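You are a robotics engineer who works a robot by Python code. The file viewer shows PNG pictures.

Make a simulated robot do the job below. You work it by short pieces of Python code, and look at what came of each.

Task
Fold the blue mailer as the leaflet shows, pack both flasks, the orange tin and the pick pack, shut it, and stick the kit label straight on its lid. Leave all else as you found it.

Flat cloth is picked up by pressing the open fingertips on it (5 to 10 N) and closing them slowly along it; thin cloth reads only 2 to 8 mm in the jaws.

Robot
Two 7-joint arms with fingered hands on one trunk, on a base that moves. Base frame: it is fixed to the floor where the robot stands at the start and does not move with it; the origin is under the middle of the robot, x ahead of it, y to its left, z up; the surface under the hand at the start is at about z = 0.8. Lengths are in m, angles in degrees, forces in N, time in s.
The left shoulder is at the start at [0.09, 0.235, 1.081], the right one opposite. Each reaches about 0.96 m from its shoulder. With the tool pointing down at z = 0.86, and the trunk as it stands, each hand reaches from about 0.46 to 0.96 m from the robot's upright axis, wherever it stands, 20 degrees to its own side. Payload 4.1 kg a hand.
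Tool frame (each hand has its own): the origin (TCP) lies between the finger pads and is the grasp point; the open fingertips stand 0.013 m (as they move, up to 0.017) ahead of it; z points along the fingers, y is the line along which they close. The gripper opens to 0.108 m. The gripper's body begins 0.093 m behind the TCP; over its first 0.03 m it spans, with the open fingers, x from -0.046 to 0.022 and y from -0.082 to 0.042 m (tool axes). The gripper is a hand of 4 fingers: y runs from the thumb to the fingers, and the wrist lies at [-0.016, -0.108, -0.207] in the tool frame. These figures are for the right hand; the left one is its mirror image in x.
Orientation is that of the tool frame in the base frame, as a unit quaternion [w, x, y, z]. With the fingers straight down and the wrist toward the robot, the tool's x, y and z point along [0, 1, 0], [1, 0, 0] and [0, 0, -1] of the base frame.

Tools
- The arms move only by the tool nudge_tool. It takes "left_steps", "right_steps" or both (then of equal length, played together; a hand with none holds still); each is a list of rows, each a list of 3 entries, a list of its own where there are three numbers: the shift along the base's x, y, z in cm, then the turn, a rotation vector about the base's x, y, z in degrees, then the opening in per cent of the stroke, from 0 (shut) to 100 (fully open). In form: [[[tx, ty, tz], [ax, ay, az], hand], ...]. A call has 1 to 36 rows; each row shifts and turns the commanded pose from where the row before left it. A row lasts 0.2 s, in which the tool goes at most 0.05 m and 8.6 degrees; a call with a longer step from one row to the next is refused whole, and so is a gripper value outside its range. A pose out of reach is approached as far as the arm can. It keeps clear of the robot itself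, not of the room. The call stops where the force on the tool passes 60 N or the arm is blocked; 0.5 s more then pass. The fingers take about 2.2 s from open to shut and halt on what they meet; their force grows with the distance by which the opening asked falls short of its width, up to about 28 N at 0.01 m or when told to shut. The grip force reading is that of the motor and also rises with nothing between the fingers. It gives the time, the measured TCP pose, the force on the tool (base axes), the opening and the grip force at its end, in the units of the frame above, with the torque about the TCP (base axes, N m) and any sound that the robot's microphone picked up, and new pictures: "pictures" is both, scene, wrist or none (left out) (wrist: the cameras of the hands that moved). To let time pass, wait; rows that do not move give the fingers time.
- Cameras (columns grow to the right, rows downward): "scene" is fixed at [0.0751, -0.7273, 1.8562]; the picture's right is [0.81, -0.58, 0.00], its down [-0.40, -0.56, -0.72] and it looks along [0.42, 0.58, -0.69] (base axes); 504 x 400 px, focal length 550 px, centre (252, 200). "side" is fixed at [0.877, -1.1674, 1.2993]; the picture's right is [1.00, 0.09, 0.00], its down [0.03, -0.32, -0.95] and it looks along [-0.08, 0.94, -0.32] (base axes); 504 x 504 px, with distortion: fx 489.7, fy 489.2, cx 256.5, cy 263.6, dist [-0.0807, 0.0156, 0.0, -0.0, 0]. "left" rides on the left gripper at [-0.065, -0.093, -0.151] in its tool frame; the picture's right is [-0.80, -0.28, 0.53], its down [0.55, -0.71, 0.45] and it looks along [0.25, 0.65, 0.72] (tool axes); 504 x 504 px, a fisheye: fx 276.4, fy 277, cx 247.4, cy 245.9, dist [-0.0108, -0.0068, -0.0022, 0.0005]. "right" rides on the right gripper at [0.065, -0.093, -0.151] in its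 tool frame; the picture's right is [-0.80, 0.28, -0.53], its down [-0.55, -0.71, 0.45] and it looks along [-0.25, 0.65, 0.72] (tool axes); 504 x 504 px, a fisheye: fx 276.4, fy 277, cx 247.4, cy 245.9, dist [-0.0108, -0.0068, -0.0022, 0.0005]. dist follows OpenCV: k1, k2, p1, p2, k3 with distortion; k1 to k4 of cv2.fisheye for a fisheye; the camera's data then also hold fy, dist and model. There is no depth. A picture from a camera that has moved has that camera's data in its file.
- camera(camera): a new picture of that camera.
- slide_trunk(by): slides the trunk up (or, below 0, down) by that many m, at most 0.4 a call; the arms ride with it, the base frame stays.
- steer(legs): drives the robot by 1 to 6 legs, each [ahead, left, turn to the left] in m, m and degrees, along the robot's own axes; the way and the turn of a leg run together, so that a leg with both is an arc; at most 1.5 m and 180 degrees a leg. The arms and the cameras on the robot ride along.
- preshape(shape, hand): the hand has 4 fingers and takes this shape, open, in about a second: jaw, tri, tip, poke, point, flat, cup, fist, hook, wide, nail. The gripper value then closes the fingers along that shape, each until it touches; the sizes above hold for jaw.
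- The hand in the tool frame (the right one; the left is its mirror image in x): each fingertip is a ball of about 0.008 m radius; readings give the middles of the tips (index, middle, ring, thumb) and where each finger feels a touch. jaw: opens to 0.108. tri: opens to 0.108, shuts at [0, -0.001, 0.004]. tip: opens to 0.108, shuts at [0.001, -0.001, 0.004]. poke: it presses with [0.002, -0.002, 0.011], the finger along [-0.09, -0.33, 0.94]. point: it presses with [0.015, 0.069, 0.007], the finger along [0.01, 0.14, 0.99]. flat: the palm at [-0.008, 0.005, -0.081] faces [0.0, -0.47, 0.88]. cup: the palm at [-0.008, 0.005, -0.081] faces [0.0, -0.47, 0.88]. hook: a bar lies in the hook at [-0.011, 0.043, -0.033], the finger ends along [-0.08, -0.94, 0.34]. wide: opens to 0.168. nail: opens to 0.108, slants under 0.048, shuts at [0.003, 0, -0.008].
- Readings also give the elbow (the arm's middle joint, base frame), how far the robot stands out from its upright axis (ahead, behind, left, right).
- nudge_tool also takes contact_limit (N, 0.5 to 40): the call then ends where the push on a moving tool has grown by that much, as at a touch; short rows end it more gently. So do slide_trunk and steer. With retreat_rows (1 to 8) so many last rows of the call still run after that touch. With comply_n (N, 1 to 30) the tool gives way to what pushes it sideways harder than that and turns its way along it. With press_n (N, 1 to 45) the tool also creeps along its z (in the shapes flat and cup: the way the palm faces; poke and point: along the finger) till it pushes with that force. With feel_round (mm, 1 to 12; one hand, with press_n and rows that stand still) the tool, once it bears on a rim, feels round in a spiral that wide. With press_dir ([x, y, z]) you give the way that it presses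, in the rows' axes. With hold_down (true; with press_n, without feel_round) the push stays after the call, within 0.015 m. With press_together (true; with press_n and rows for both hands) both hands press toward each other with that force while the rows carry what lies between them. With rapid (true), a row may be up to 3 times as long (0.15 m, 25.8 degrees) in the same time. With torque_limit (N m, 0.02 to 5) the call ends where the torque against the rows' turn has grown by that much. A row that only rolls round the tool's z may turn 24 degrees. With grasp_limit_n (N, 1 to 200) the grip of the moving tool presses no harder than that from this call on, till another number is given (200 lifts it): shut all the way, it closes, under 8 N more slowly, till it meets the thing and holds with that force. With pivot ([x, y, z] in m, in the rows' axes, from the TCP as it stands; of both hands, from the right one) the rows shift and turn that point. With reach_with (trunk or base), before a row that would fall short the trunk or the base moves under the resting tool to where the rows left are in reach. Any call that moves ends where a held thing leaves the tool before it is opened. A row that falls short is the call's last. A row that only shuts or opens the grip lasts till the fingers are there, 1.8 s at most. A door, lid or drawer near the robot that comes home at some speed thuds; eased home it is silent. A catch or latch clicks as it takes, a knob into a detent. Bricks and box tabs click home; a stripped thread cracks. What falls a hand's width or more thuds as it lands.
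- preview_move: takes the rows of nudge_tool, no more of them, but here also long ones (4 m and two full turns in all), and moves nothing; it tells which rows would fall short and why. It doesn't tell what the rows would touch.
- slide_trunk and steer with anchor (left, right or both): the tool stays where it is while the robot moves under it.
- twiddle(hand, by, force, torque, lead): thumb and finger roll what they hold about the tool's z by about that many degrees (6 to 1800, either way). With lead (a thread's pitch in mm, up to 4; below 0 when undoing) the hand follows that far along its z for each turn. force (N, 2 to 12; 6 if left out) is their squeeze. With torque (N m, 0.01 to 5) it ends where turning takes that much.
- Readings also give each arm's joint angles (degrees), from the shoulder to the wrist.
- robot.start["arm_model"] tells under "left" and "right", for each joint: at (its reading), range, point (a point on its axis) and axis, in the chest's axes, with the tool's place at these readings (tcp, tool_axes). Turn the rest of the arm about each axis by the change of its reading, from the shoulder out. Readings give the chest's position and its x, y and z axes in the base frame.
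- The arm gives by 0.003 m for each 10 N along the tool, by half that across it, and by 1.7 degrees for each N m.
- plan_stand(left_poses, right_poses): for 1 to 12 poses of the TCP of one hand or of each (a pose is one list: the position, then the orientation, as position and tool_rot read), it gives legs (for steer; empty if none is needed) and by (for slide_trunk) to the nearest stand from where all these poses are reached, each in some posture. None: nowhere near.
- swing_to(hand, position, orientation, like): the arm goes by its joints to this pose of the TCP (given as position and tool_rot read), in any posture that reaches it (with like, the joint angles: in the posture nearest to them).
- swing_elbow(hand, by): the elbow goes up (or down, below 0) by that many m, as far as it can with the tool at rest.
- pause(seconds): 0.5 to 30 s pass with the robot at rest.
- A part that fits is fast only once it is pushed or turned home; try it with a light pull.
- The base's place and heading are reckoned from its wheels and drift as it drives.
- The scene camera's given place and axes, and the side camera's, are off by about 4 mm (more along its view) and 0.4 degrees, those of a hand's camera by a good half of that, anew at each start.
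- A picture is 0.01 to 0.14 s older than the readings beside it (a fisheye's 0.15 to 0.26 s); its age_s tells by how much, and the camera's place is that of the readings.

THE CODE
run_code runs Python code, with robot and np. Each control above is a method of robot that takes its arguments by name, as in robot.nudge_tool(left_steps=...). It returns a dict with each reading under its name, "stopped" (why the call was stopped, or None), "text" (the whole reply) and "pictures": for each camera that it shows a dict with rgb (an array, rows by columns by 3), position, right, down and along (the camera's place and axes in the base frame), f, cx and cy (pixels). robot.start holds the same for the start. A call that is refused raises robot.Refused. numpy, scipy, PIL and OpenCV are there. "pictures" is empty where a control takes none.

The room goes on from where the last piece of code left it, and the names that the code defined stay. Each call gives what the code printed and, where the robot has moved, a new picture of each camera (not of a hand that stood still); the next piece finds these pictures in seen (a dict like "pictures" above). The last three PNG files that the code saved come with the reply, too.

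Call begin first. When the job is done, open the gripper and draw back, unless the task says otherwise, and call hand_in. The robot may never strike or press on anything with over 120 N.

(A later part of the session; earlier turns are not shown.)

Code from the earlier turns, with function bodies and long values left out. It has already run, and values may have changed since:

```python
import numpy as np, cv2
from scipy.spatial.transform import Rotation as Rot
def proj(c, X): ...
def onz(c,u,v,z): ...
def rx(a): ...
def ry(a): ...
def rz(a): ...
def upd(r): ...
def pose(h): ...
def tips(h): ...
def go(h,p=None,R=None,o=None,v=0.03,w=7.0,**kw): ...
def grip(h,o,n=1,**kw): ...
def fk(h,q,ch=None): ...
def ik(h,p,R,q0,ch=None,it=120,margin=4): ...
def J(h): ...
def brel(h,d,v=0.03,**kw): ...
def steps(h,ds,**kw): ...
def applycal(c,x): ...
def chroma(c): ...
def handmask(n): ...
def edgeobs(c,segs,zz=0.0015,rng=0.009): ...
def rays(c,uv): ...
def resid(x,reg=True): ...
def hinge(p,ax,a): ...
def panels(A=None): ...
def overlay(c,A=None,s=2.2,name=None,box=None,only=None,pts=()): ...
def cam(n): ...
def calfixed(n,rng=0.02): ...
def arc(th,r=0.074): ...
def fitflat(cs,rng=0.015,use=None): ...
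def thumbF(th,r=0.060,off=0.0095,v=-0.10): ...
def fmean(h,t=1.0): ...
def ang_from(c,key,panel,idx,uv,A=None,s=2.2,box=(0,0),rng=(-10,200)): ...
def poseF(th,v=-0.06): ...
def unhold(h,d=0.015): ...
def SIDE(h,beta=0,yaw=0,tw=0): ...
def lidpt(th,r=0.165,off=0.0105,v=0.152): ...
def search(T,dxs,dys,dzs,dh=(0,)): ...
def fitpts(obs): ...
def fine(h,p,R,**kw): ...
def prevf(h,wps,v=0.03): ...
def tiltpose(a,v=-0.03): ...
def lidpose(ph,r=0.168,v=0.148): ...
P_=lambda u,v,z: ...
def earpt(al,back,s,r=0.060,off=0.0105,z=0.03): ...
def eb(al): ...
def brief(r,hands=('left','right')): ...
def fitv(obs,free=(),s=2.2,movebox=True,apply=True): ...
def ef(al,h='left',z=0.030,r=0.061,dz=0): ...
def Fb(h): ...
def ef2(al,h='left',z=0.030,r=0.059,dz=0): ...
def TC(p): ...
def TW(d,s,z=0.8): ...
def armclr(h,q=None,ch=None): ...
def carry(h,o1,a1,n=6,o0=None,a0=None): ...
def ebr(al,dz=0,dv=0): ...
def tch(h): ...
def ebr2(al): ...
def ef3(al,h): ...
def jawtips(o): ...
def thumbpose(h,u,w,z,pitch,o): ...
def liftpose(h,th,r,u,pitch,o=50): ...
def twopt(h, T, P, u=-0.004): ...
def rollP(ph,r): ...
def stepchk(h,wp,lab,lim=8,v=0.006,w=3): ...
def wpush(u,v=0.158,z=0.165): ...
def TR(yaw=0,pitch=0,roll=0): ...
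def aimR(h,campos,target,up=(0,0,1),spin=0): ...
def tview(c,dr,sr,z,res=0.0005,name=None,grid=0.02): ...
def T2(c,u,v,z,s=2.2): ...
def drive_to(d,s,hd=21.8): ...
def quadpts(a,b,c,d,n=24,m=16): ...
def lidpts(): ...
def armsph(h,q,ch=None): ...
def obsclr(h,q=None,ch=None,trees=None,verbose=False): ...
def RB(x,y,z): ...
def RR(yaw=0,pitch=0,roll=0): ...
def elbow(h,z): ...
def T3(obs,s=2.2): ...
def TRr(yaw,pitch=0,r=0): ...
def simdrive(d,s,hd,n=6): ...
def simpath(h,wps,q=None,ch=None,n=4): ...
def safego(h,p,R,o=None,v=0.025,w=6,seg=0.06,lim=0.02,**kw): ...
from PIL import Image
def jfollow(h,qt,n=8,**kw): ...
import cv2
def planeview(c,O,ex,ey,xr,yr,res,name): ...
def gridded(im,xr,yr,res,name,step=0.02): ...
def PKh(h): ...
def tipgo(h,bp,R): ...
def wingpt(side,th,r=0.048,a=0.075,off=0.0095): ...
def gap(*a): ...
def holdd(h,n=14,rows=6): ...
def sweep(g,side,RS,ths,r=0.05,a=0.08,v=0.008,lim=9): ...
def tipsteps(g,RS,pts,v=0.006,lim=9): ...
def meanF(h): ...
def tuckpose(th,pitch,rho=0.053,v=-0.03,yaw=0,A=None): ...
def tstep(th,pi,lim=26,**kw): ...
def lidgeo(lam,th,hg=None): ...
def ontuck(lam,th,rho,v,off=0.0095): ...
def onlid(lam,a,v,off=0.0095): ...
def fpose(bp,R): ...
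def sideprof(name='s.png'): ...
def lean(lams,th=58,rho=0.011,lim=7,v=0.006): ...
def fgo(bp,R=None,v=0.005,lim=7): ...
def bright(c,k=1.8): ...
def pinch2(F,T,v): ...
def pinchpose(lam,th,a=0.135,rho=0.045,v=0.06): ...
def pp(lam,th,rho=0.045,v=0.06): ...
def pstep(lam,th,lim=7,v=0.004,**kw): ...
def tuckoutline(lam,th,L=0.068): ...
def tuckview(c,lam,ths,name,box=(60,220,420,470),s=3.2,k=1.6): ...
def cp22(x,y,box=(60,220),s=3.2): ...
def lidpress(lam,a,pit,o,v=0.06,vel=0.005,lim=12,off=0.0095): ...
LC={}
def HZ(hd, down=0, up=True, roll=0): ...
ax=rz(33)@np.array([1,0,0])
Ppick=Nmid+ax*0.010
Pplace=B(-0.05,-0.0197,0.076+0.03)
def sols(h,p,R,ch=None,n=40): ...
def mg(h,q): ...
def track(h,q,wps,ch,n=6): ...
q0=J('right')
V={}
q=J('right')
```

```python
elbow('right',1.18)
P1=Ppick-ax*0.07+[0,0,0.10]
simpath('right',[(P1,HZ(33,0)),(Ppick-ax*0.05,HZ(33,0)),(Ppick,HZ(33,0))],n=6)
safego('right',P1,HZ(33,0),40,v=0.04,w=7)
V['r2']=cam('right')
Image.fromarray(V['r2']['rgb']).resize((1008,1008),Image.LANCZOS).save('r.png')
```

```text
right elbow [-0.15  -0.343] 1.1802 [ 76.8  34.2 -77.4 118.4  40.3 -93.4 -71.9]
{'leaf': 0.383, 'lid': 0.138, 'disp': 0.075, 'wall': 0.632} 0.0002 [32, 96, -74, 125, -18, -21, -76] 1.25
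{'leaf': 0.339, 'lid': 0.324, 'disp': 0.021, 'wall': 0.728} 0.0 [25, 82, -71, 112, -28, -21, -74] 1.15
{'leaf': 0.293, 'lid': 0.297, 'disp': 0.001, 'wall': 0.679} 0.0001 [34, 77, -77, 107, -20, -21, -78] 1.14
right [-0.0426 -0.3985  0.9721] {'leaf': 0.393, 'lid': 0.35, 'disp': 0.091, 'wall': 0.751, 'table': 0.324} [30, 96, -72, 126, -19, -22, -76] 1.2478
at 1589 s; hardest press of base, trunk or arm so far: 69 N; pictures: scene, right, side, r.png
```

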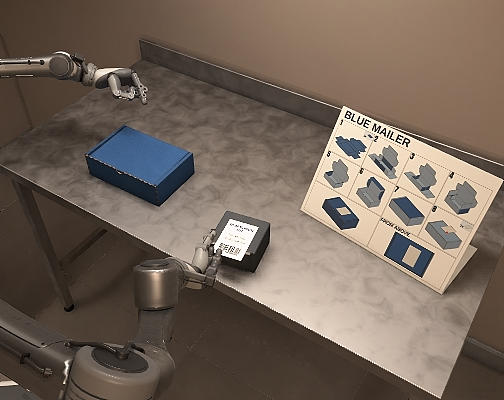

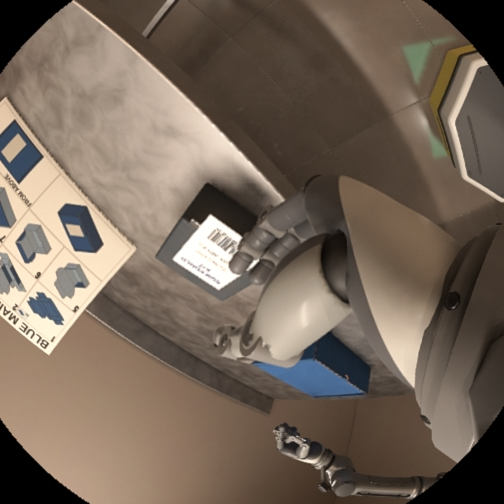

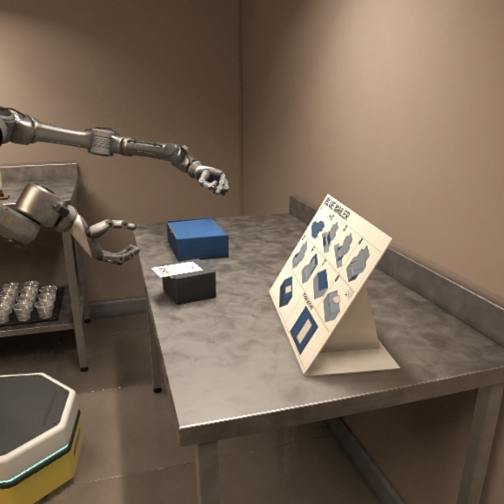

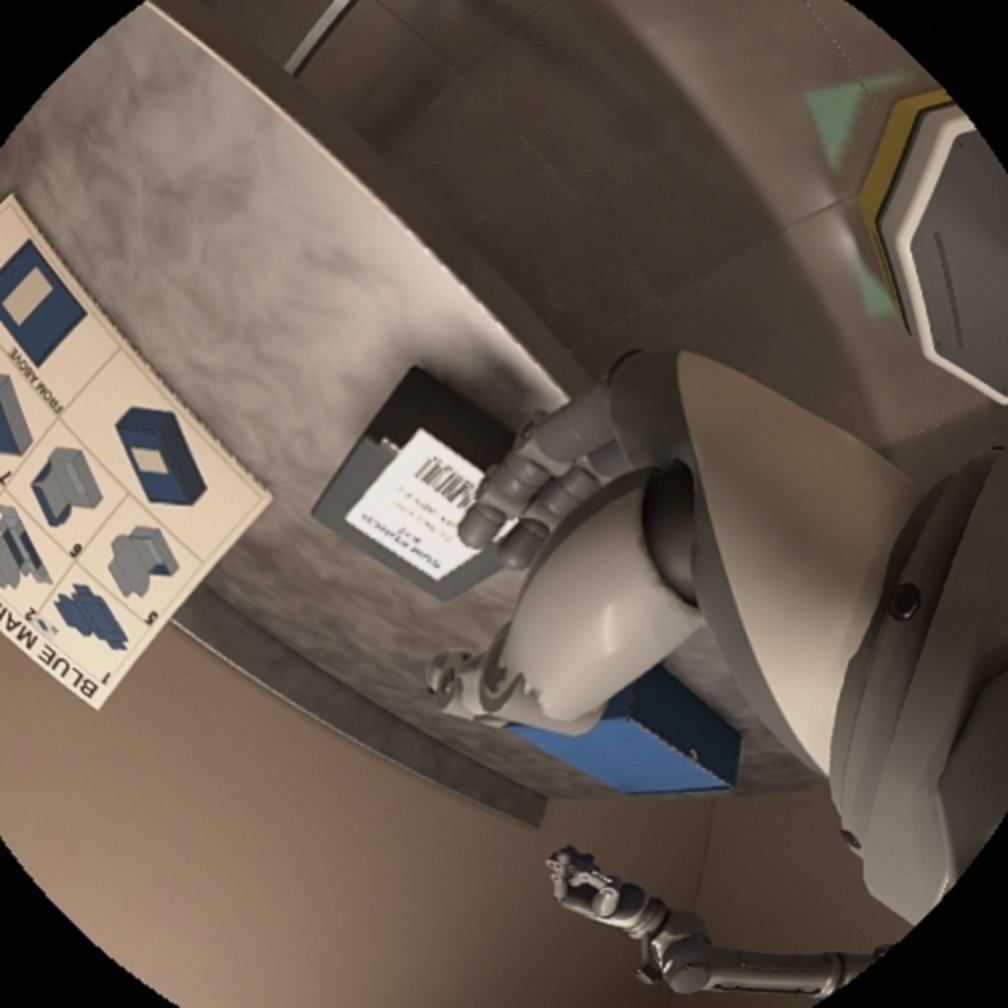

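```python
ay=rz(33)@np.array([0,1,0.])
safego('right',P1+ay*0.06+[0,0,-0.01],HZ(33,0),40,v=0.03)
grip('right',0,10,grasp_limit_n=6)
V['r3']=cam('right'); cd=cam('side')
p,R=pose('right')
planeview(cd,p,R[:,2],-R[:,1],(-0.16,0.06),(-0.10,0.10),0.0002,None)
im=planeview(cd,p,R[:,2],-R[:,1],(-0.16,0.06),(-0.10,0.10),0.0002,None).copy()
for k in range(0,1100,100): cv2.line(im,(k,0),(k,1000),(0,255,0) if k!=800 else (255,0,0),1)
for k in range(0,1000,100): cv2.line(im,(0,k),(1100,k),(0,255,0) if k!=500 else (255,0,0),1)
Image.fromarray(im).save('a.png')
print(tips('right'))
Image.fromarray(V['r3']['rgb']).resize((1008,1008),Image.LANCZOS).save('r.png')
```

```text
right [-0.0532 -0.3371  0.9615] {'leaf': 0.408, 'lid': 0.302, 'disp': 0.089, 'wall': 0.762, 'table': 0.324} [34, 90, -78, 134, -14, -36, -83] 1.2161
t=1594.5 | r box=[-239.3, -363.2, 159.8] F=[-0.6, -1.0, -0.2] op=0.0000 g=5.6
    left_mean force: [-0.05, -0.01, 0.03]
    right_mean force: [0.04, -0.04, 0.0]
    hardest press of base, trunk or arm so far: 69 N
    stops so far: 1
[[ 0.44458327 -0.00296176  0.95471454]
 [ 0.43243119  0.01264136  0.95595536]
 [ 0.42057385  0.02521052  0.95560929]
 [ 0.4389638   0.00189511  0.96499765]]
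at 1595 s; hardest press of base, trunk or arm so far: 69 N; pictures: scene, right, side, a.png, r.png
```

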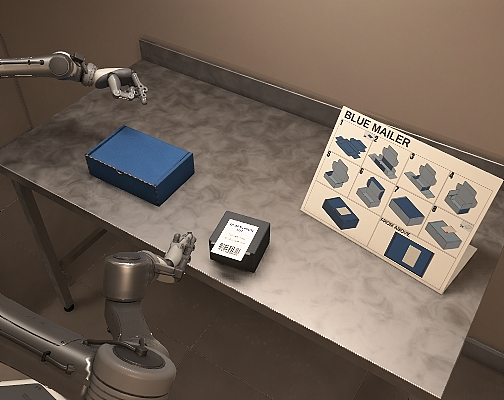

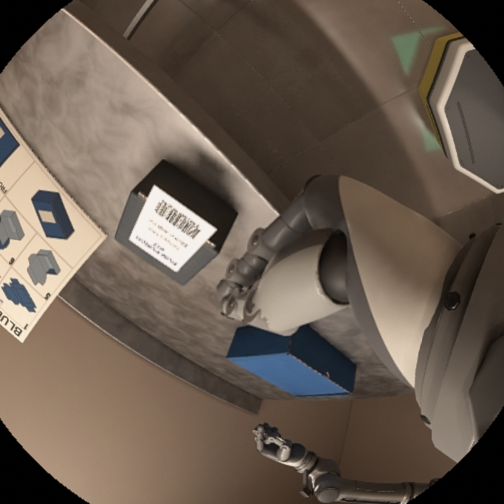

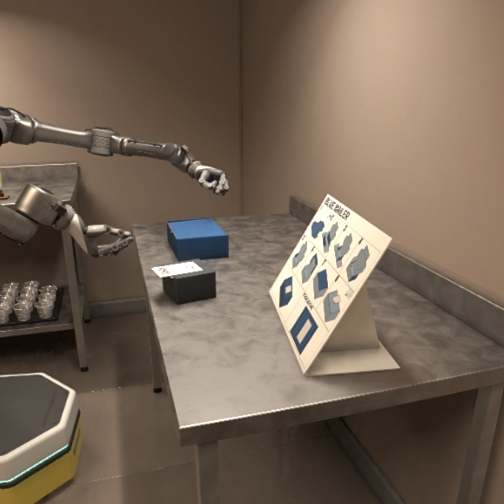

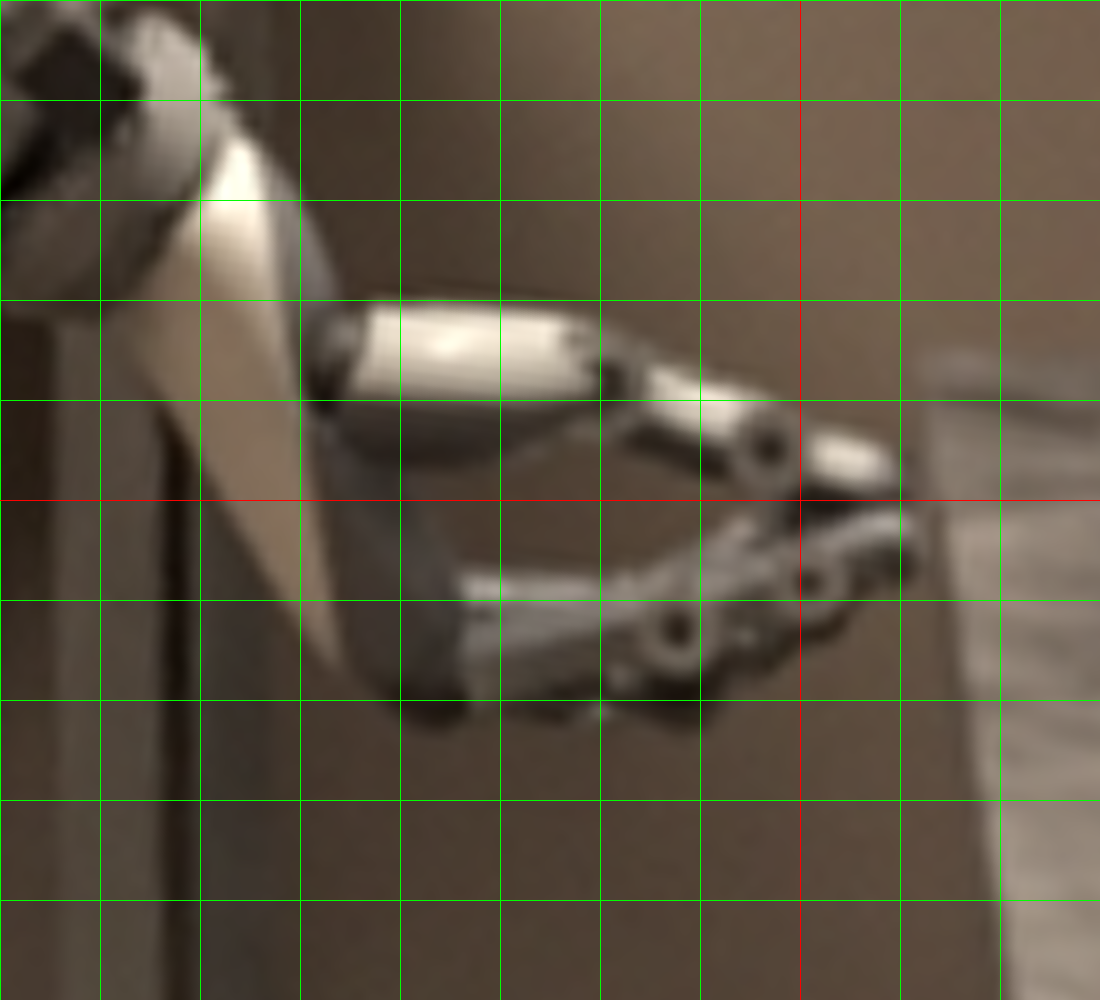

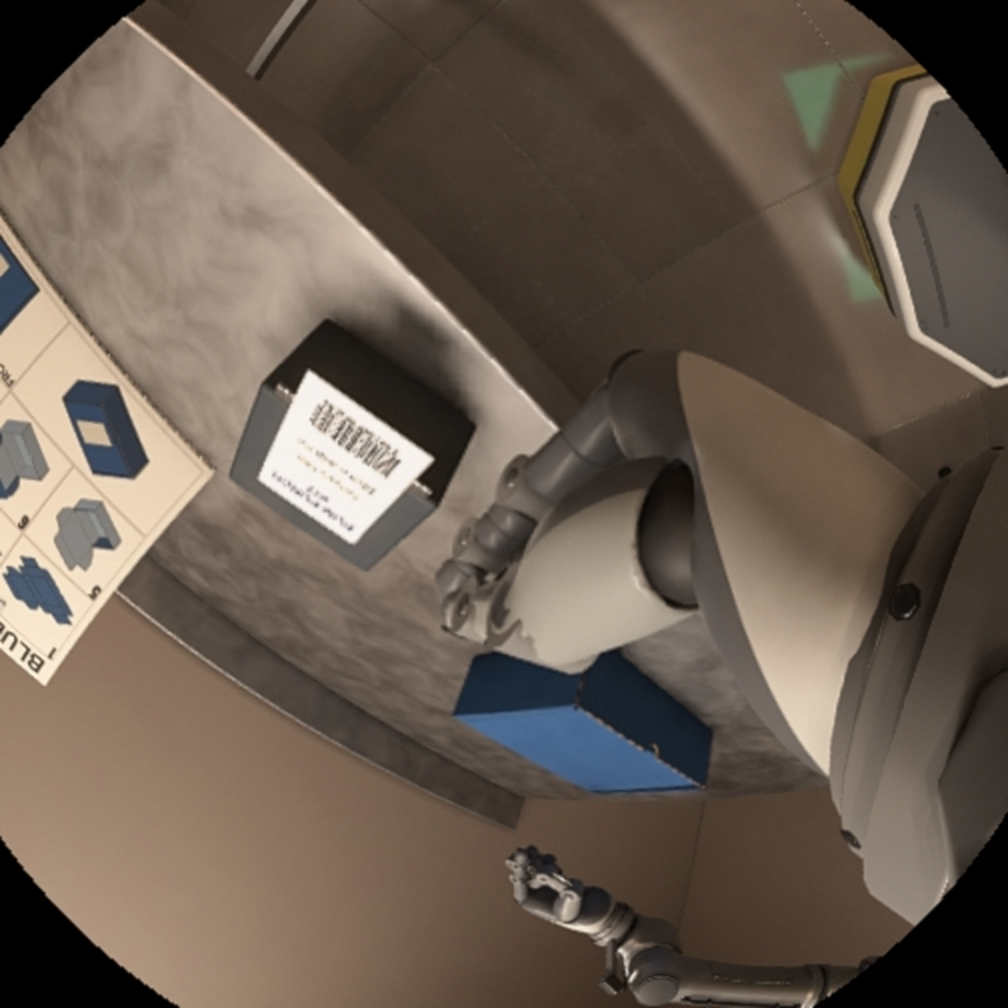

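```python
from scipy.optimize import least_squares
from scipy.ndimage import map_coordinates
def P2(c,X):
    X=np.atleast_2d(X); uv=np.array(proj(c,X))
    return uv.reshape(-1,2) if uv.shape[-1]==2 and len(X)!=2 else (uv.T if uv.shape[0]==2 and len(X)!=2 else np.array([proj(c,x) for x in X]))
def rectpts(x,n=14,t0=0.08):
    cx,cy,cz,hd,pt,rl,L,W=x; R=rz(hd)@ry(pt)@rx(rl); C=np.array([cx,cy,cz])
    t=np.linspace(-1+t0,1-t0,n); P=[];N=[];T=[]
    for s in (1,-1):
        P+=[[s*L/2,k*W/2,0] for k in t]; N+=[[s,0,0]]*n; T+=[[0,1,0]]*n
        P+=[[k*L/2,s*W/2,0] for k in t]; N+=[[0,s,0]]*n; T+=[[1,0,0]]*n
    return C+np.array(P)@R.T,np.array(N,float)@R.T,np.array(T,float)@R.T
def edges(c,P,N,T,rng_=5,ch=0,thr=50,minin=150):
    g=c['rgb'][...,ch].astype(float); uv=P2(c,P); tt=P2(c,P+0.002*T)-uv; tt/=np.linalg.norm(tt,axis=1)[:,None]
    nn=np.c_[-tt[:,1],tt[:,0]]; nn*=np.sign(((P2(c,P+0.002*N)-uv)*nn).sum(1))[:,None]
    s=np.arange(-rng_-2,rng_+2.01,0.1); out=[]
    for i in range(len(P)):
        pr=np.mean([map_coordinates(g,((uv[i]+k*tt[i])[::-1,None]+nn[i][::-1,None]*s),order=1,mode='nearest') for k in (-1,0,1)],0)
        d=pr[:-30]-pr[30:]; j=int(np.argmax(d))
        if d[j]<thr or pr[j]<minin or j==0 or j==len(d)-1: continue
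        a,b=pr[j]**1.0,pr[j+30]**1.0; seg=pr[j:j+31]; k=np.argmax(seg<(a+b)/2); 
        out.append((i,uv[i]+nn[i]*s[j+k],nn[i]))
    return out
def fitrect(cs_,x0,free,rngs=(6,3,2),verbose=True,**kw):
    x=np.array(x0,float)
    for rg in rngs:
        E=[edges(c,*rectpts(x),rng_=rg,**kw) for c in cs_]
        def res(y):
            z=x.copy(); z[free]=y; P=rectpts(z)[0]; o=[]
            for c,e in zip(cs_,E):
                if not e: continue
                uv=P2(c,P); o+=[(uv[i]-m)@n for i,m,n in e]
            return np.array(o)
        sc=np.array([.001,.001,.001,1,1,1,.001,.001])[free]
        r=least_squares(res,x[free],x_scale=sc,loss='soft_l1',f_scale=0.4); x[free]=r.x
    if verbose: print(np.round(x,4).tolist(),[len(e) for e in E],'med',round(np.median(abs(r.fun)),2),'rms',round(np.sqrt(np.mean(r.fun**2)),2))
    return x
def drawrect(c,x,name,k=4,pad=25):
    P=rectpts(x,n=25,t0=0)[0]; uv=P2(c,P); u0,v0=np.maximum(uv.min(0).astype(int)-pad,0); u1,v1=uv.max(0).astype(int)+pad
    im=cv2.resize(c['rgb'][v0:v1,u0:u1],None,fx=k,fy=k,interpolation=cv2.INTER_CUBIC)
    for u,v in uv: cv2.circle(im,(int(round((u-u0+.5)*k-.5)),int(round((v-v0+.5)*k-.5))),1,(255,0,0),-1)
    if name: Image.fromarray(im).save(name)
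    return im
C0=np.mean([LC[k] for k in ('NL','NR','FL','FR')],0)
x0=np.r_[C0,33,0,0,0.117,0.077]
# first guess from corners in r3
c=V['r3']
for u,v in ((309,370),(434,457),(355,545),(257,481)): print(np.round(onz(c,u/2-.25,v/2-.25,0.872),4))
print([np.round(LC[k],4) for k in ('NR','NL','FL','FR')])
```

```text
[ 0.536  -0.0578  0.872 ]
[0.4942 0.0061 0.872 ]
[0.5922 0.0696 0.872 ]
[0.6374 0.0053 0.872 ]
[array([ 0.5411, -0.0509,  0.8711]), array([0.4981, 0.0124, 0.873 ]), array([0.5961, 0.0765, 0.874 ]), array([0.6392, 0.0096, 0.8738])]
at 1595 s; hardest press of base, trunk or arm so far: 69 N; pictures: none, as the robot has not moved
```

```python
x0[:2]+=[-0.004,-0.005]
xl=fitrect([V['r3']],x0,[0,1,3,6,7])
safego('right',Ppick-ax*0.06+[-0.004,-0.005,0.04],HZ(33,0),35,v=0.03,lim=0.01)
upd(robot.pause(seconds=0.5)); V['r4']=cam('right')
safego('right',Ppick-ax*0.045+[-0.004,-0.005,0.0],HZ(33,0),35,v=0.02,lim=0.0)
upd(robot.pause(seconds=0.5)); V['r5']=cam('right')
for k in ('r1','r2','r3','r4','r5'): fitrect([V[k]],xl,[0,1,3])
xl=fitrect([V[k] for k in ('r2','r3','r4','r5')],xl,[0,1,2,3,6,7])
drawrect(V['r5'],xl,'a.png',k=6); drawrect(V['r3'],xl,'b.png',k=6)
```

```text
[0.5639, 0.0044, 0.873, 31.9746, 0.0, 0.0, 0.1169, 0.0775] [56] med 0.09 rms 0.12
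right [-0.0365 -0.399   0.9135] {'leaf': 0.365, 'lid': 0.337, 'disp': 0.044, 'wall': 0.745, 'table': 0.278} [25, 88, -70, 118, -26, -21, -74] 1.1944
right [-0.0254 -0.3969  0.8708] {'leaf': 0.343, 'lid': 0.327, 'disp': 0.024, 'wall': 0.732, 'table': 0.242} [23, 82, -69, 112, -28, -20, -74] 1.1529
[0.5686, 0.0003, 0.873, 32.1285, 0.0, 0.0, 0.1169, 0.0775] [50] med 0.19 rms 0.35
[0.5656, 0.0048, 0.873, 32.0589, 0.0, 0.0, 0.1169, 0.0775] [46] med 0.1 rms 0.24
[0.5639, 0.0044, 0.873, 31.9622, 0.0, 0.0, 0.1169, 0.0775] [56] med 0.1 rms 0.13
[0.5642, 0.005, 0.873, 32.1883, 0.0, 0.0, 0.1169, 0.0775] [56] med 0.1 rms 0.16
[0.5665, 0.0101, 0.873, 32.1552, 0.0, 0.0, 0.1169, 0.0775] [44] med 0.31 rms 0.43
[0.5615, 0.0023, 0.8755, 32.5359, 0.0, 0.0, 0.1157, 0.0761] [45, 56, 56, 38] med 0.5 rms 0.78
at 1599 s; hardest press of base, trunk or arm so far: 69 N; pictures: scene, right, side, a.png, b.png
```

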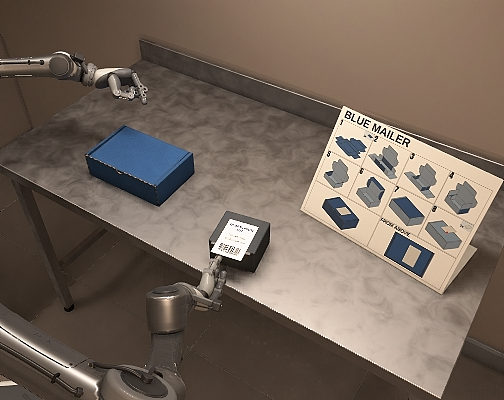

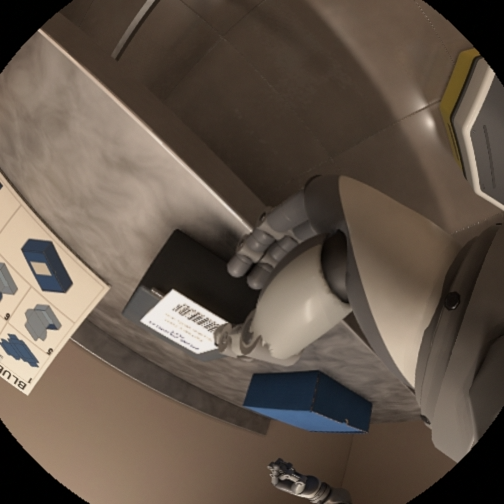

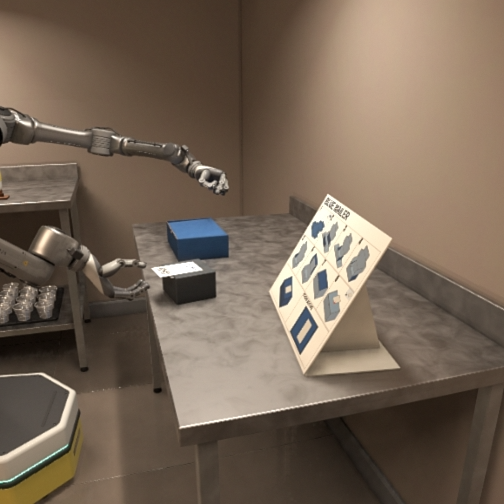

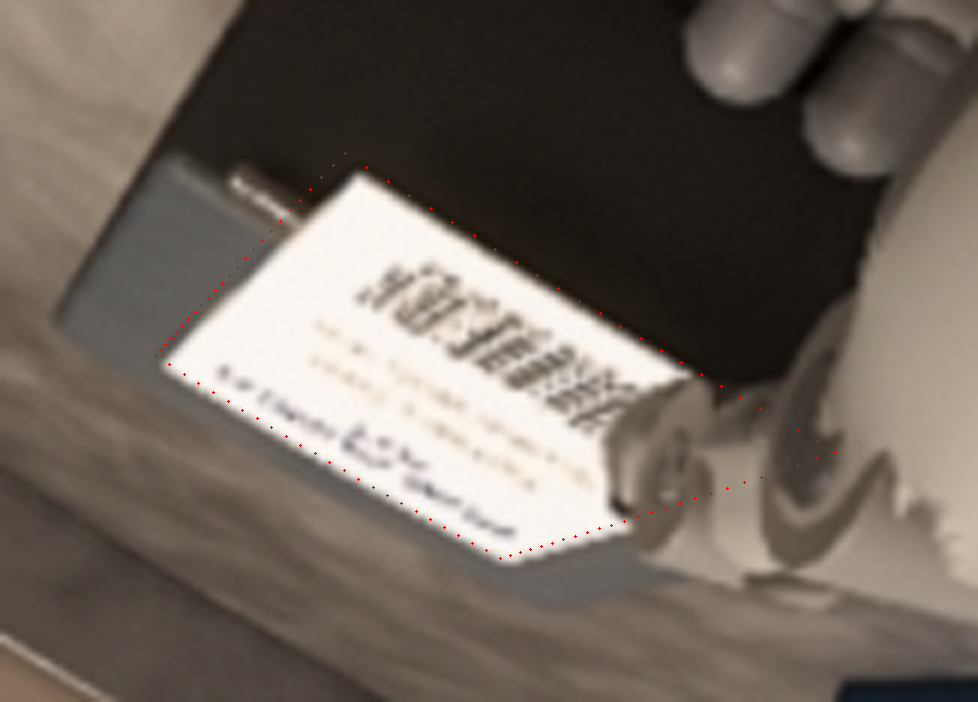

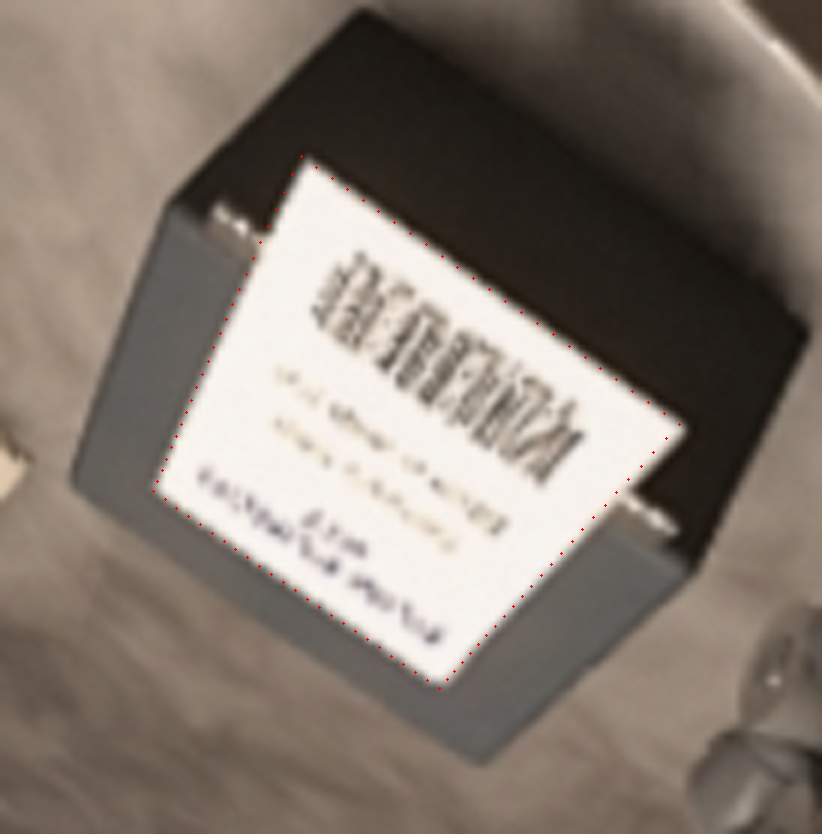

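```python
hdL=32.1; ax=rz(hdL)@np.array([1,0,0.]); ay=rz(hdL)@np.array([0,1,0.])
CL=np.array([0.5645,0.0055,0.874]); Ppick=CL-ax*(0.0583-0.007)
go('right',Ppick-ax*0.025,HZ(hdL,0),30,v=0.01,w=3)
go('right',Ppick,HZ(hdL,0),30,v=0.005,w=3,contact_limit=3,ok=True)
upd(robot.pause(seconds=0.5)); V['r6']=cam('right')
fitrect([V['r6']],np.r_[CL,hdL,0,0,0.1165,0.077],[0,1,3])
drawrect(V['r6'],np.r_[CL,hdL,0,0,0.1165,0.077],'a.png',k=6,pad=40)
cd=cam('side'); Image.fromarray(cd['rgb'][235:315,105:225]).resize((1200,800),Image.LANCZOS).save('b.png')
print(pose('right')[0]-Ppick,tch('right'))
```

```text
t=1599.9 | r box=[-194.7, -421.6, 75.0] F=[-0.8, -0.8, 0.2] op=0.0348 g=0.0
    hardest press of base, trunk or arm so far: 69 N
    stops so far: 1
t=1601.5 | r box=[-167.0, -414.9, 72.8] F=[-0.1, -0.9, 0.0] op=0.0340 g=0.1
    hardest press of base, trunk or arm so far: 69 N
    stops so far: 1
[0.5664, 0.0058, 0.874, 32.198, 0.0, 0.0, 0.1165, 0.077] [39] med 0.3 rms 0.43
[ 0.00025735  0.00126075 -0.001     ] None
at 1602 s; hardest press of base, trunk or arm so far: 69 N; pictures: scene, right, side, a.png, b.png
```

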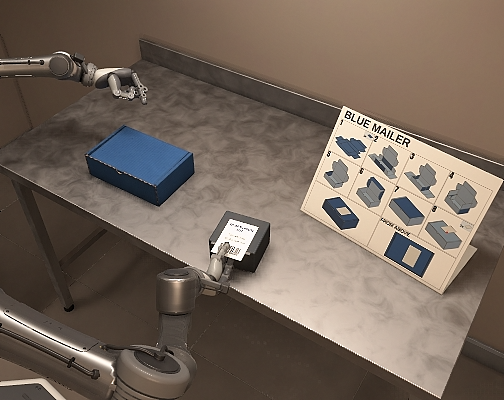

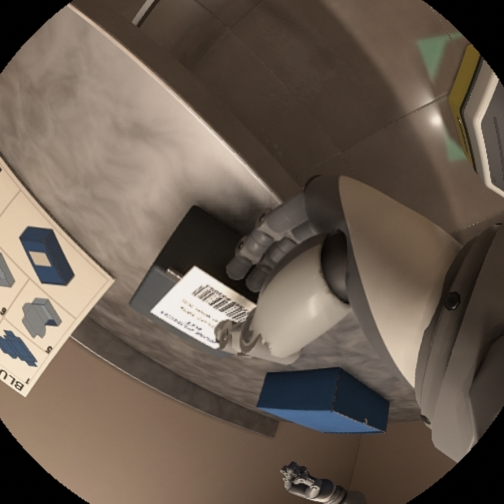

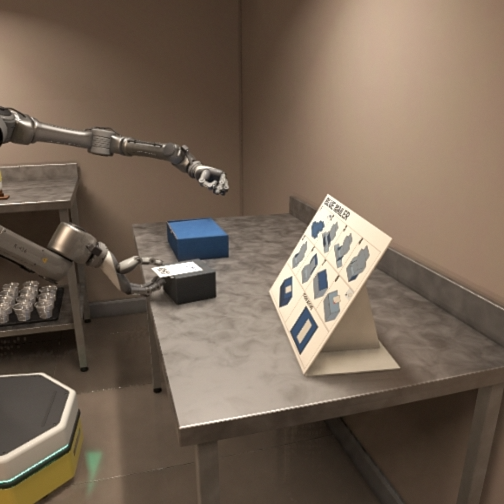

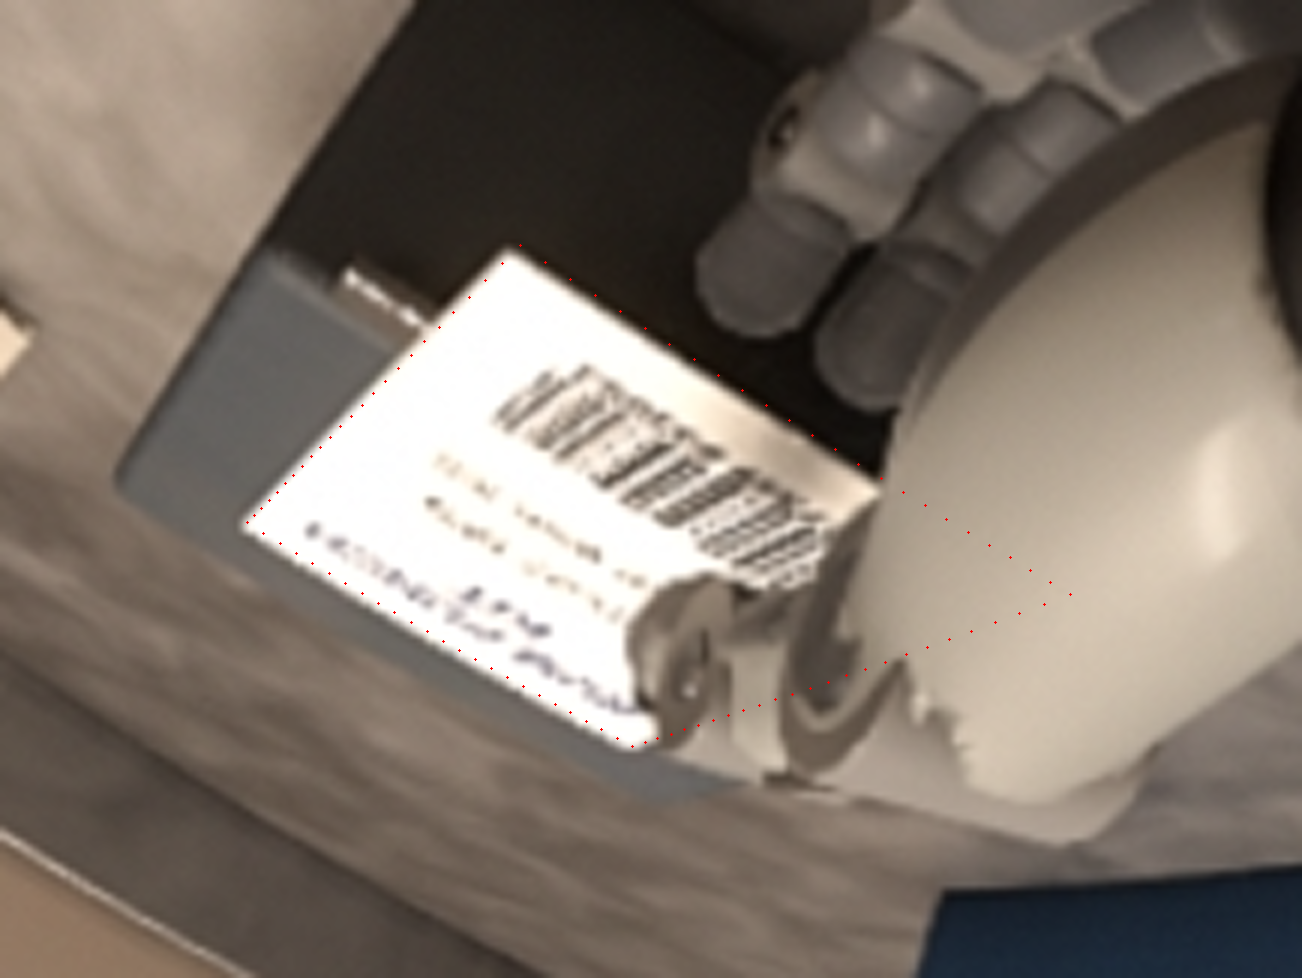

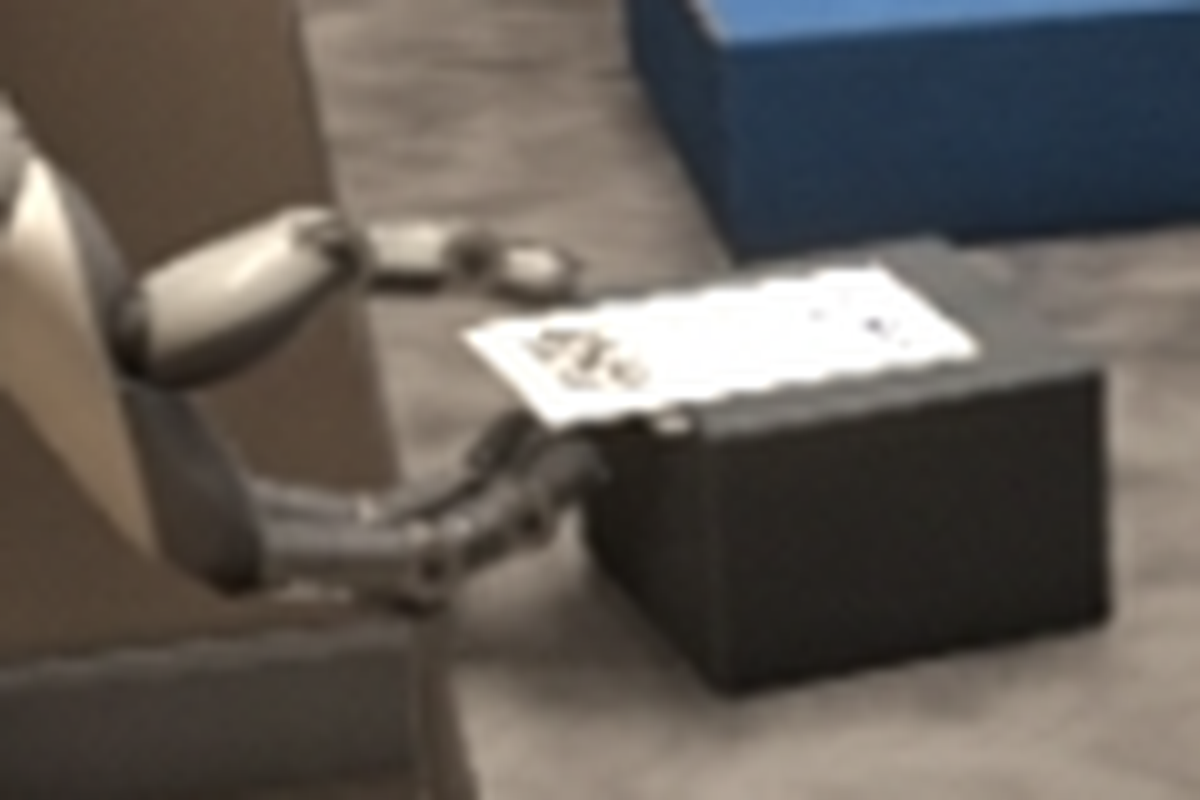

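```python
go('right',Ppick+[0,0,-0.001]+ax*0.001,HZ(hdL,0),12,v=0.005,w=3,ok=True)
upd(robot.pause(seconds=0.5))
cd=cam('side'); Image.fromarray(cd['rgb'][235:315,105:225]).resize((1200,800),Image.LANCZOS).save('a.png')
go('right',Ppick+[0,0,-0.001]+ax*0.001,HZ(hdL,0),6,v=0.005,w=3,ok=True,grasp_limit_n=7)
upd(robot.pause(seconds=0.5)); print(tch('right'),meanF('right'))
cd=cam('side'); Image.fromarray(cd['rgb'][235:315,105:225]).resize((1200,800),Image.LANCZOS).save('b.png')
V['r7']=cam('right'); drawrect(V['r7'],np.r_[CL,hdL,0,0,0.1165,0.077],'c.png',k=6,pad=40)
```

```text
t=1602.7 | r box=[-166.6, -416.0, 73.9] F=[-0.3, -1.0, 0.1] op=0.0228 g=0.1
    hardest press of base, trunk or arm so far: 69 N
    stops so far: 1
t=1604.0 | r box=[-166.8, -416.0, 73.3] F=[0.4, -1.3, -0.7] op=0.0114 g=7.4
    hardest press of base, trunk or arm so far: 69 N
    stops so far: 1
[None, None, None, [0.0008, -0.0021, 0.0024]] [0.29791612 0.21759133 1.82      ]
at 1604 s; hardest press of base, trunk or arm so far: 69 N; pictures: scene, right, side, a.png, b.png, c.png
```

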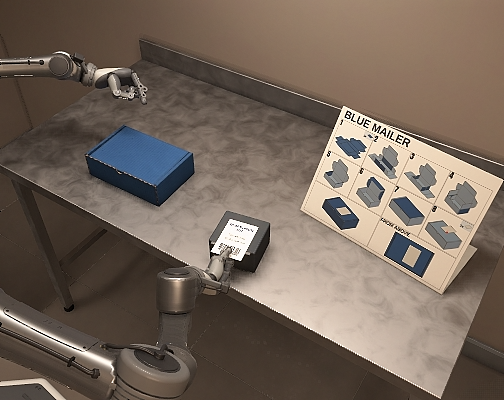

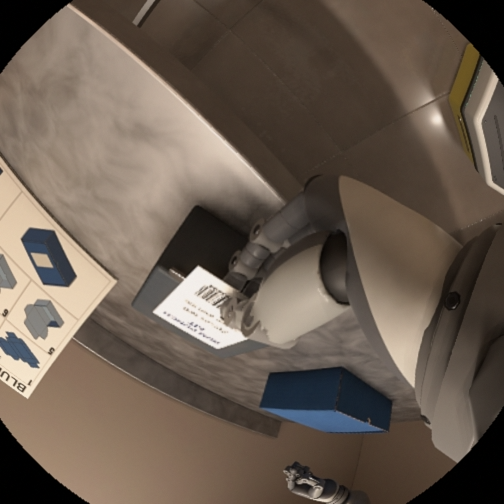

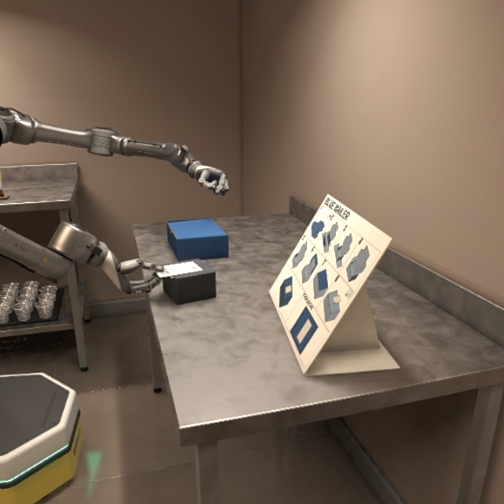

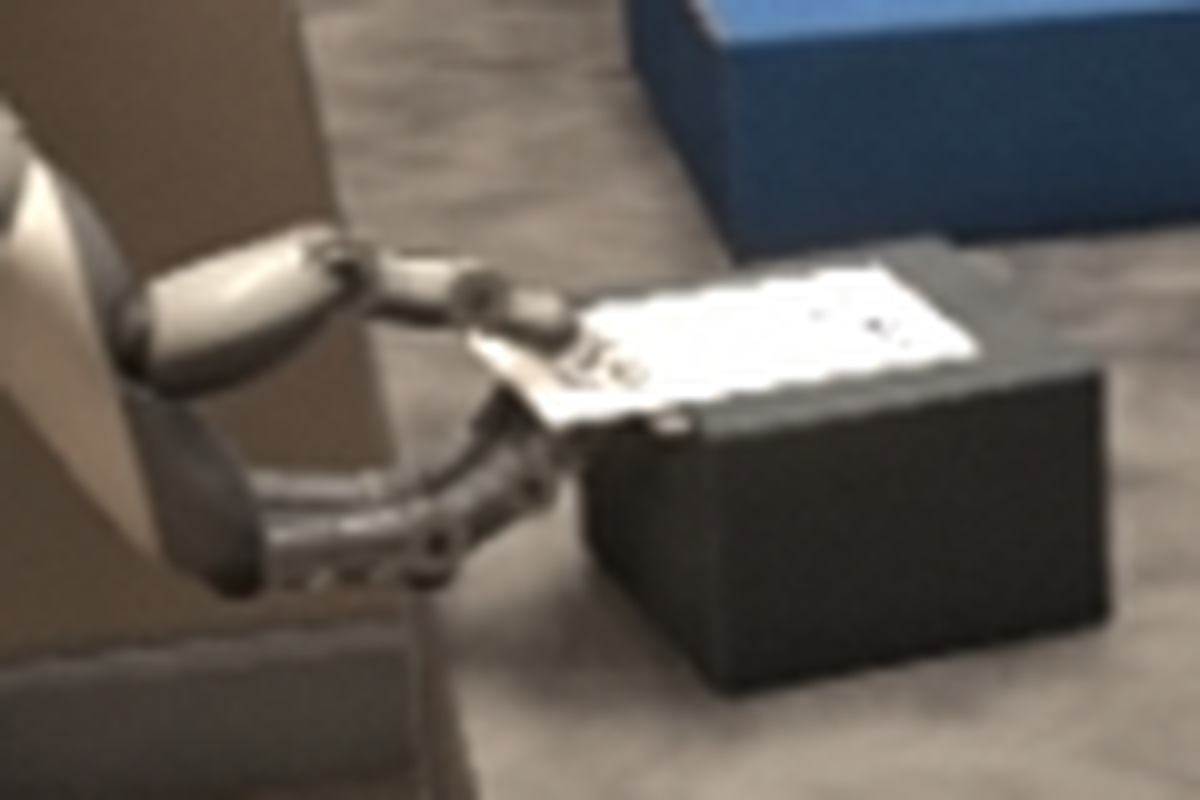

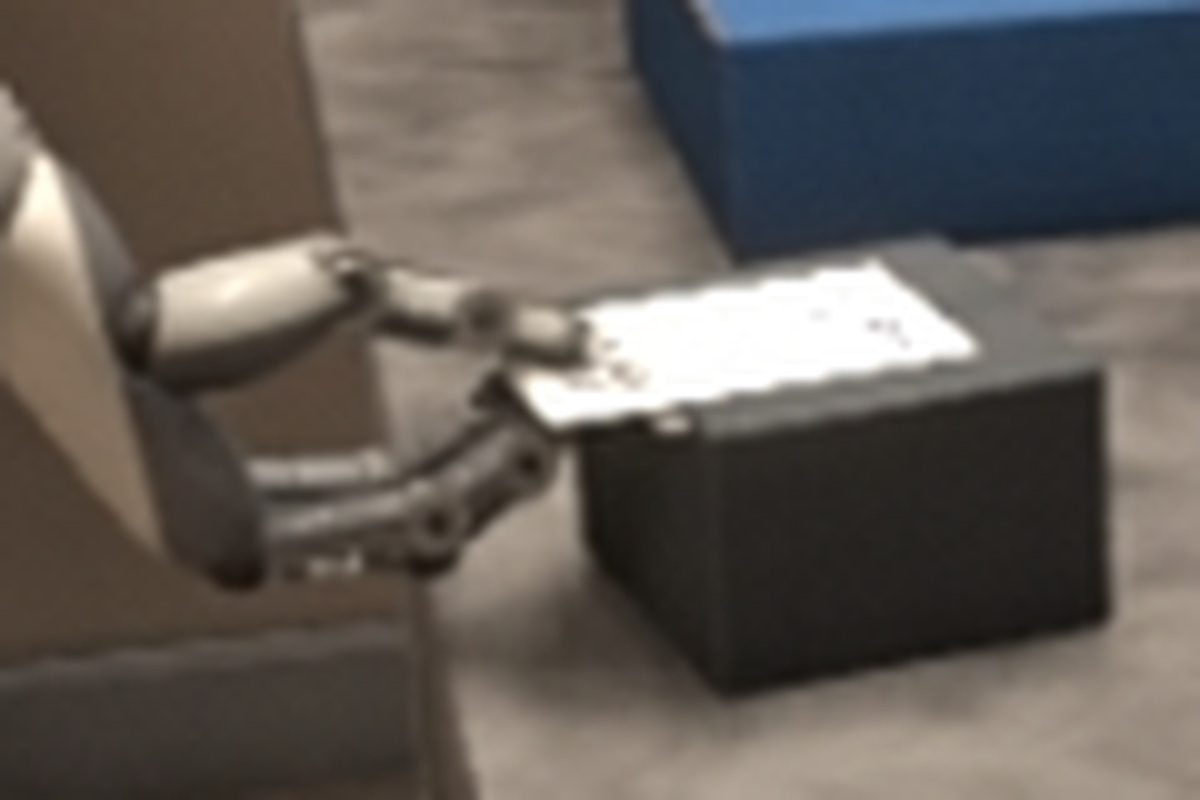

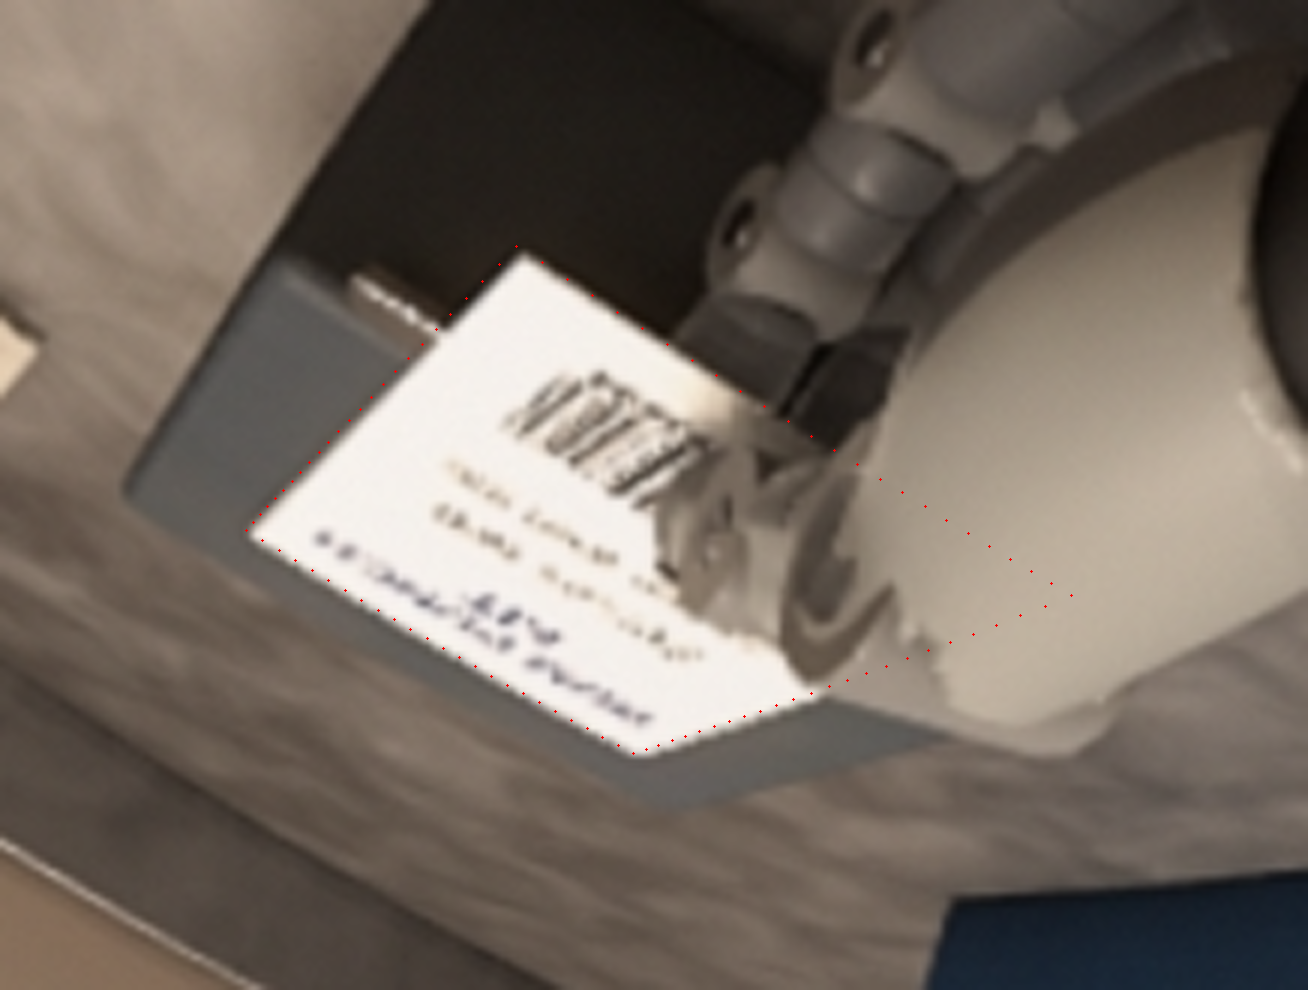

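```python
Pg=Ppick+[0,0,0.0005]+ax*0.001
go('right',Pg,HZ(hdL,0),6,v=0.003,w=3,ok=True)
r=grip('right',0,8,grasp_limit_n=10)
print(tch('right'),meanF('right'))
p,R=pose('right'); print(np.round((tips('right')-p)@R,4))
cd=cam('side'); Image.fromarray(cd['rgb'][235:315,105:225]).resize((1200,800),Image.LANCZOS).save('b.png')
V['r8']=cam('right'); drawrect(V['r8'],np.r_[CL,hdL,0,0,0.1165,0.077],'c.png',k=6,pad=40)
```

```text
t=1605.1 | r box=[-165.8, -416.4, 73.8] F=[0.2, -0.5, -0.1] op=0.0053 g=0.0
    hardest press of base, trunk or arm so far: 69 N
    stops so far: 1
t=1607.4 | r box=[-165.7, -415.9, 72.8] F=[1.3, 0.6, 2.9] op=0.0000 g=10.4
    left_mean force: [-0.16, 0.03, 0.01]
    right_mean force: [0.17, 0.25, 1.76]
    right_touch: [[0.0077, -0.0018, 0.0031], [-0.0101, -0.002, 0.0027], [-0.0266, -0.002, 0.0012], [0.0007, -0.0021, 0.0028]]
    hardest press of base, trunk or arm so far: 69 N
    stops so far: 1
[[0.0077, -0.0018, 0.0031], [-0.0101, -0.002, 0.0027], [-0.0266, -0.002, 0.0012], [0.0007, -0.0021, 0.0028]] [0.2483846  0.17235165 1.76      ]
[[ 0.0075  0.0047  0.0027]
 [-0.0098  0.0049  0.0034]
 [-0.0269  0.0042  0.0008]
 [ 0.0009 -0.0077  0.0027]]
at 1607 s; hardest press of base, trunk or arm so far: 69 N; pictures: scene, right, side, b.png, c.png
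```

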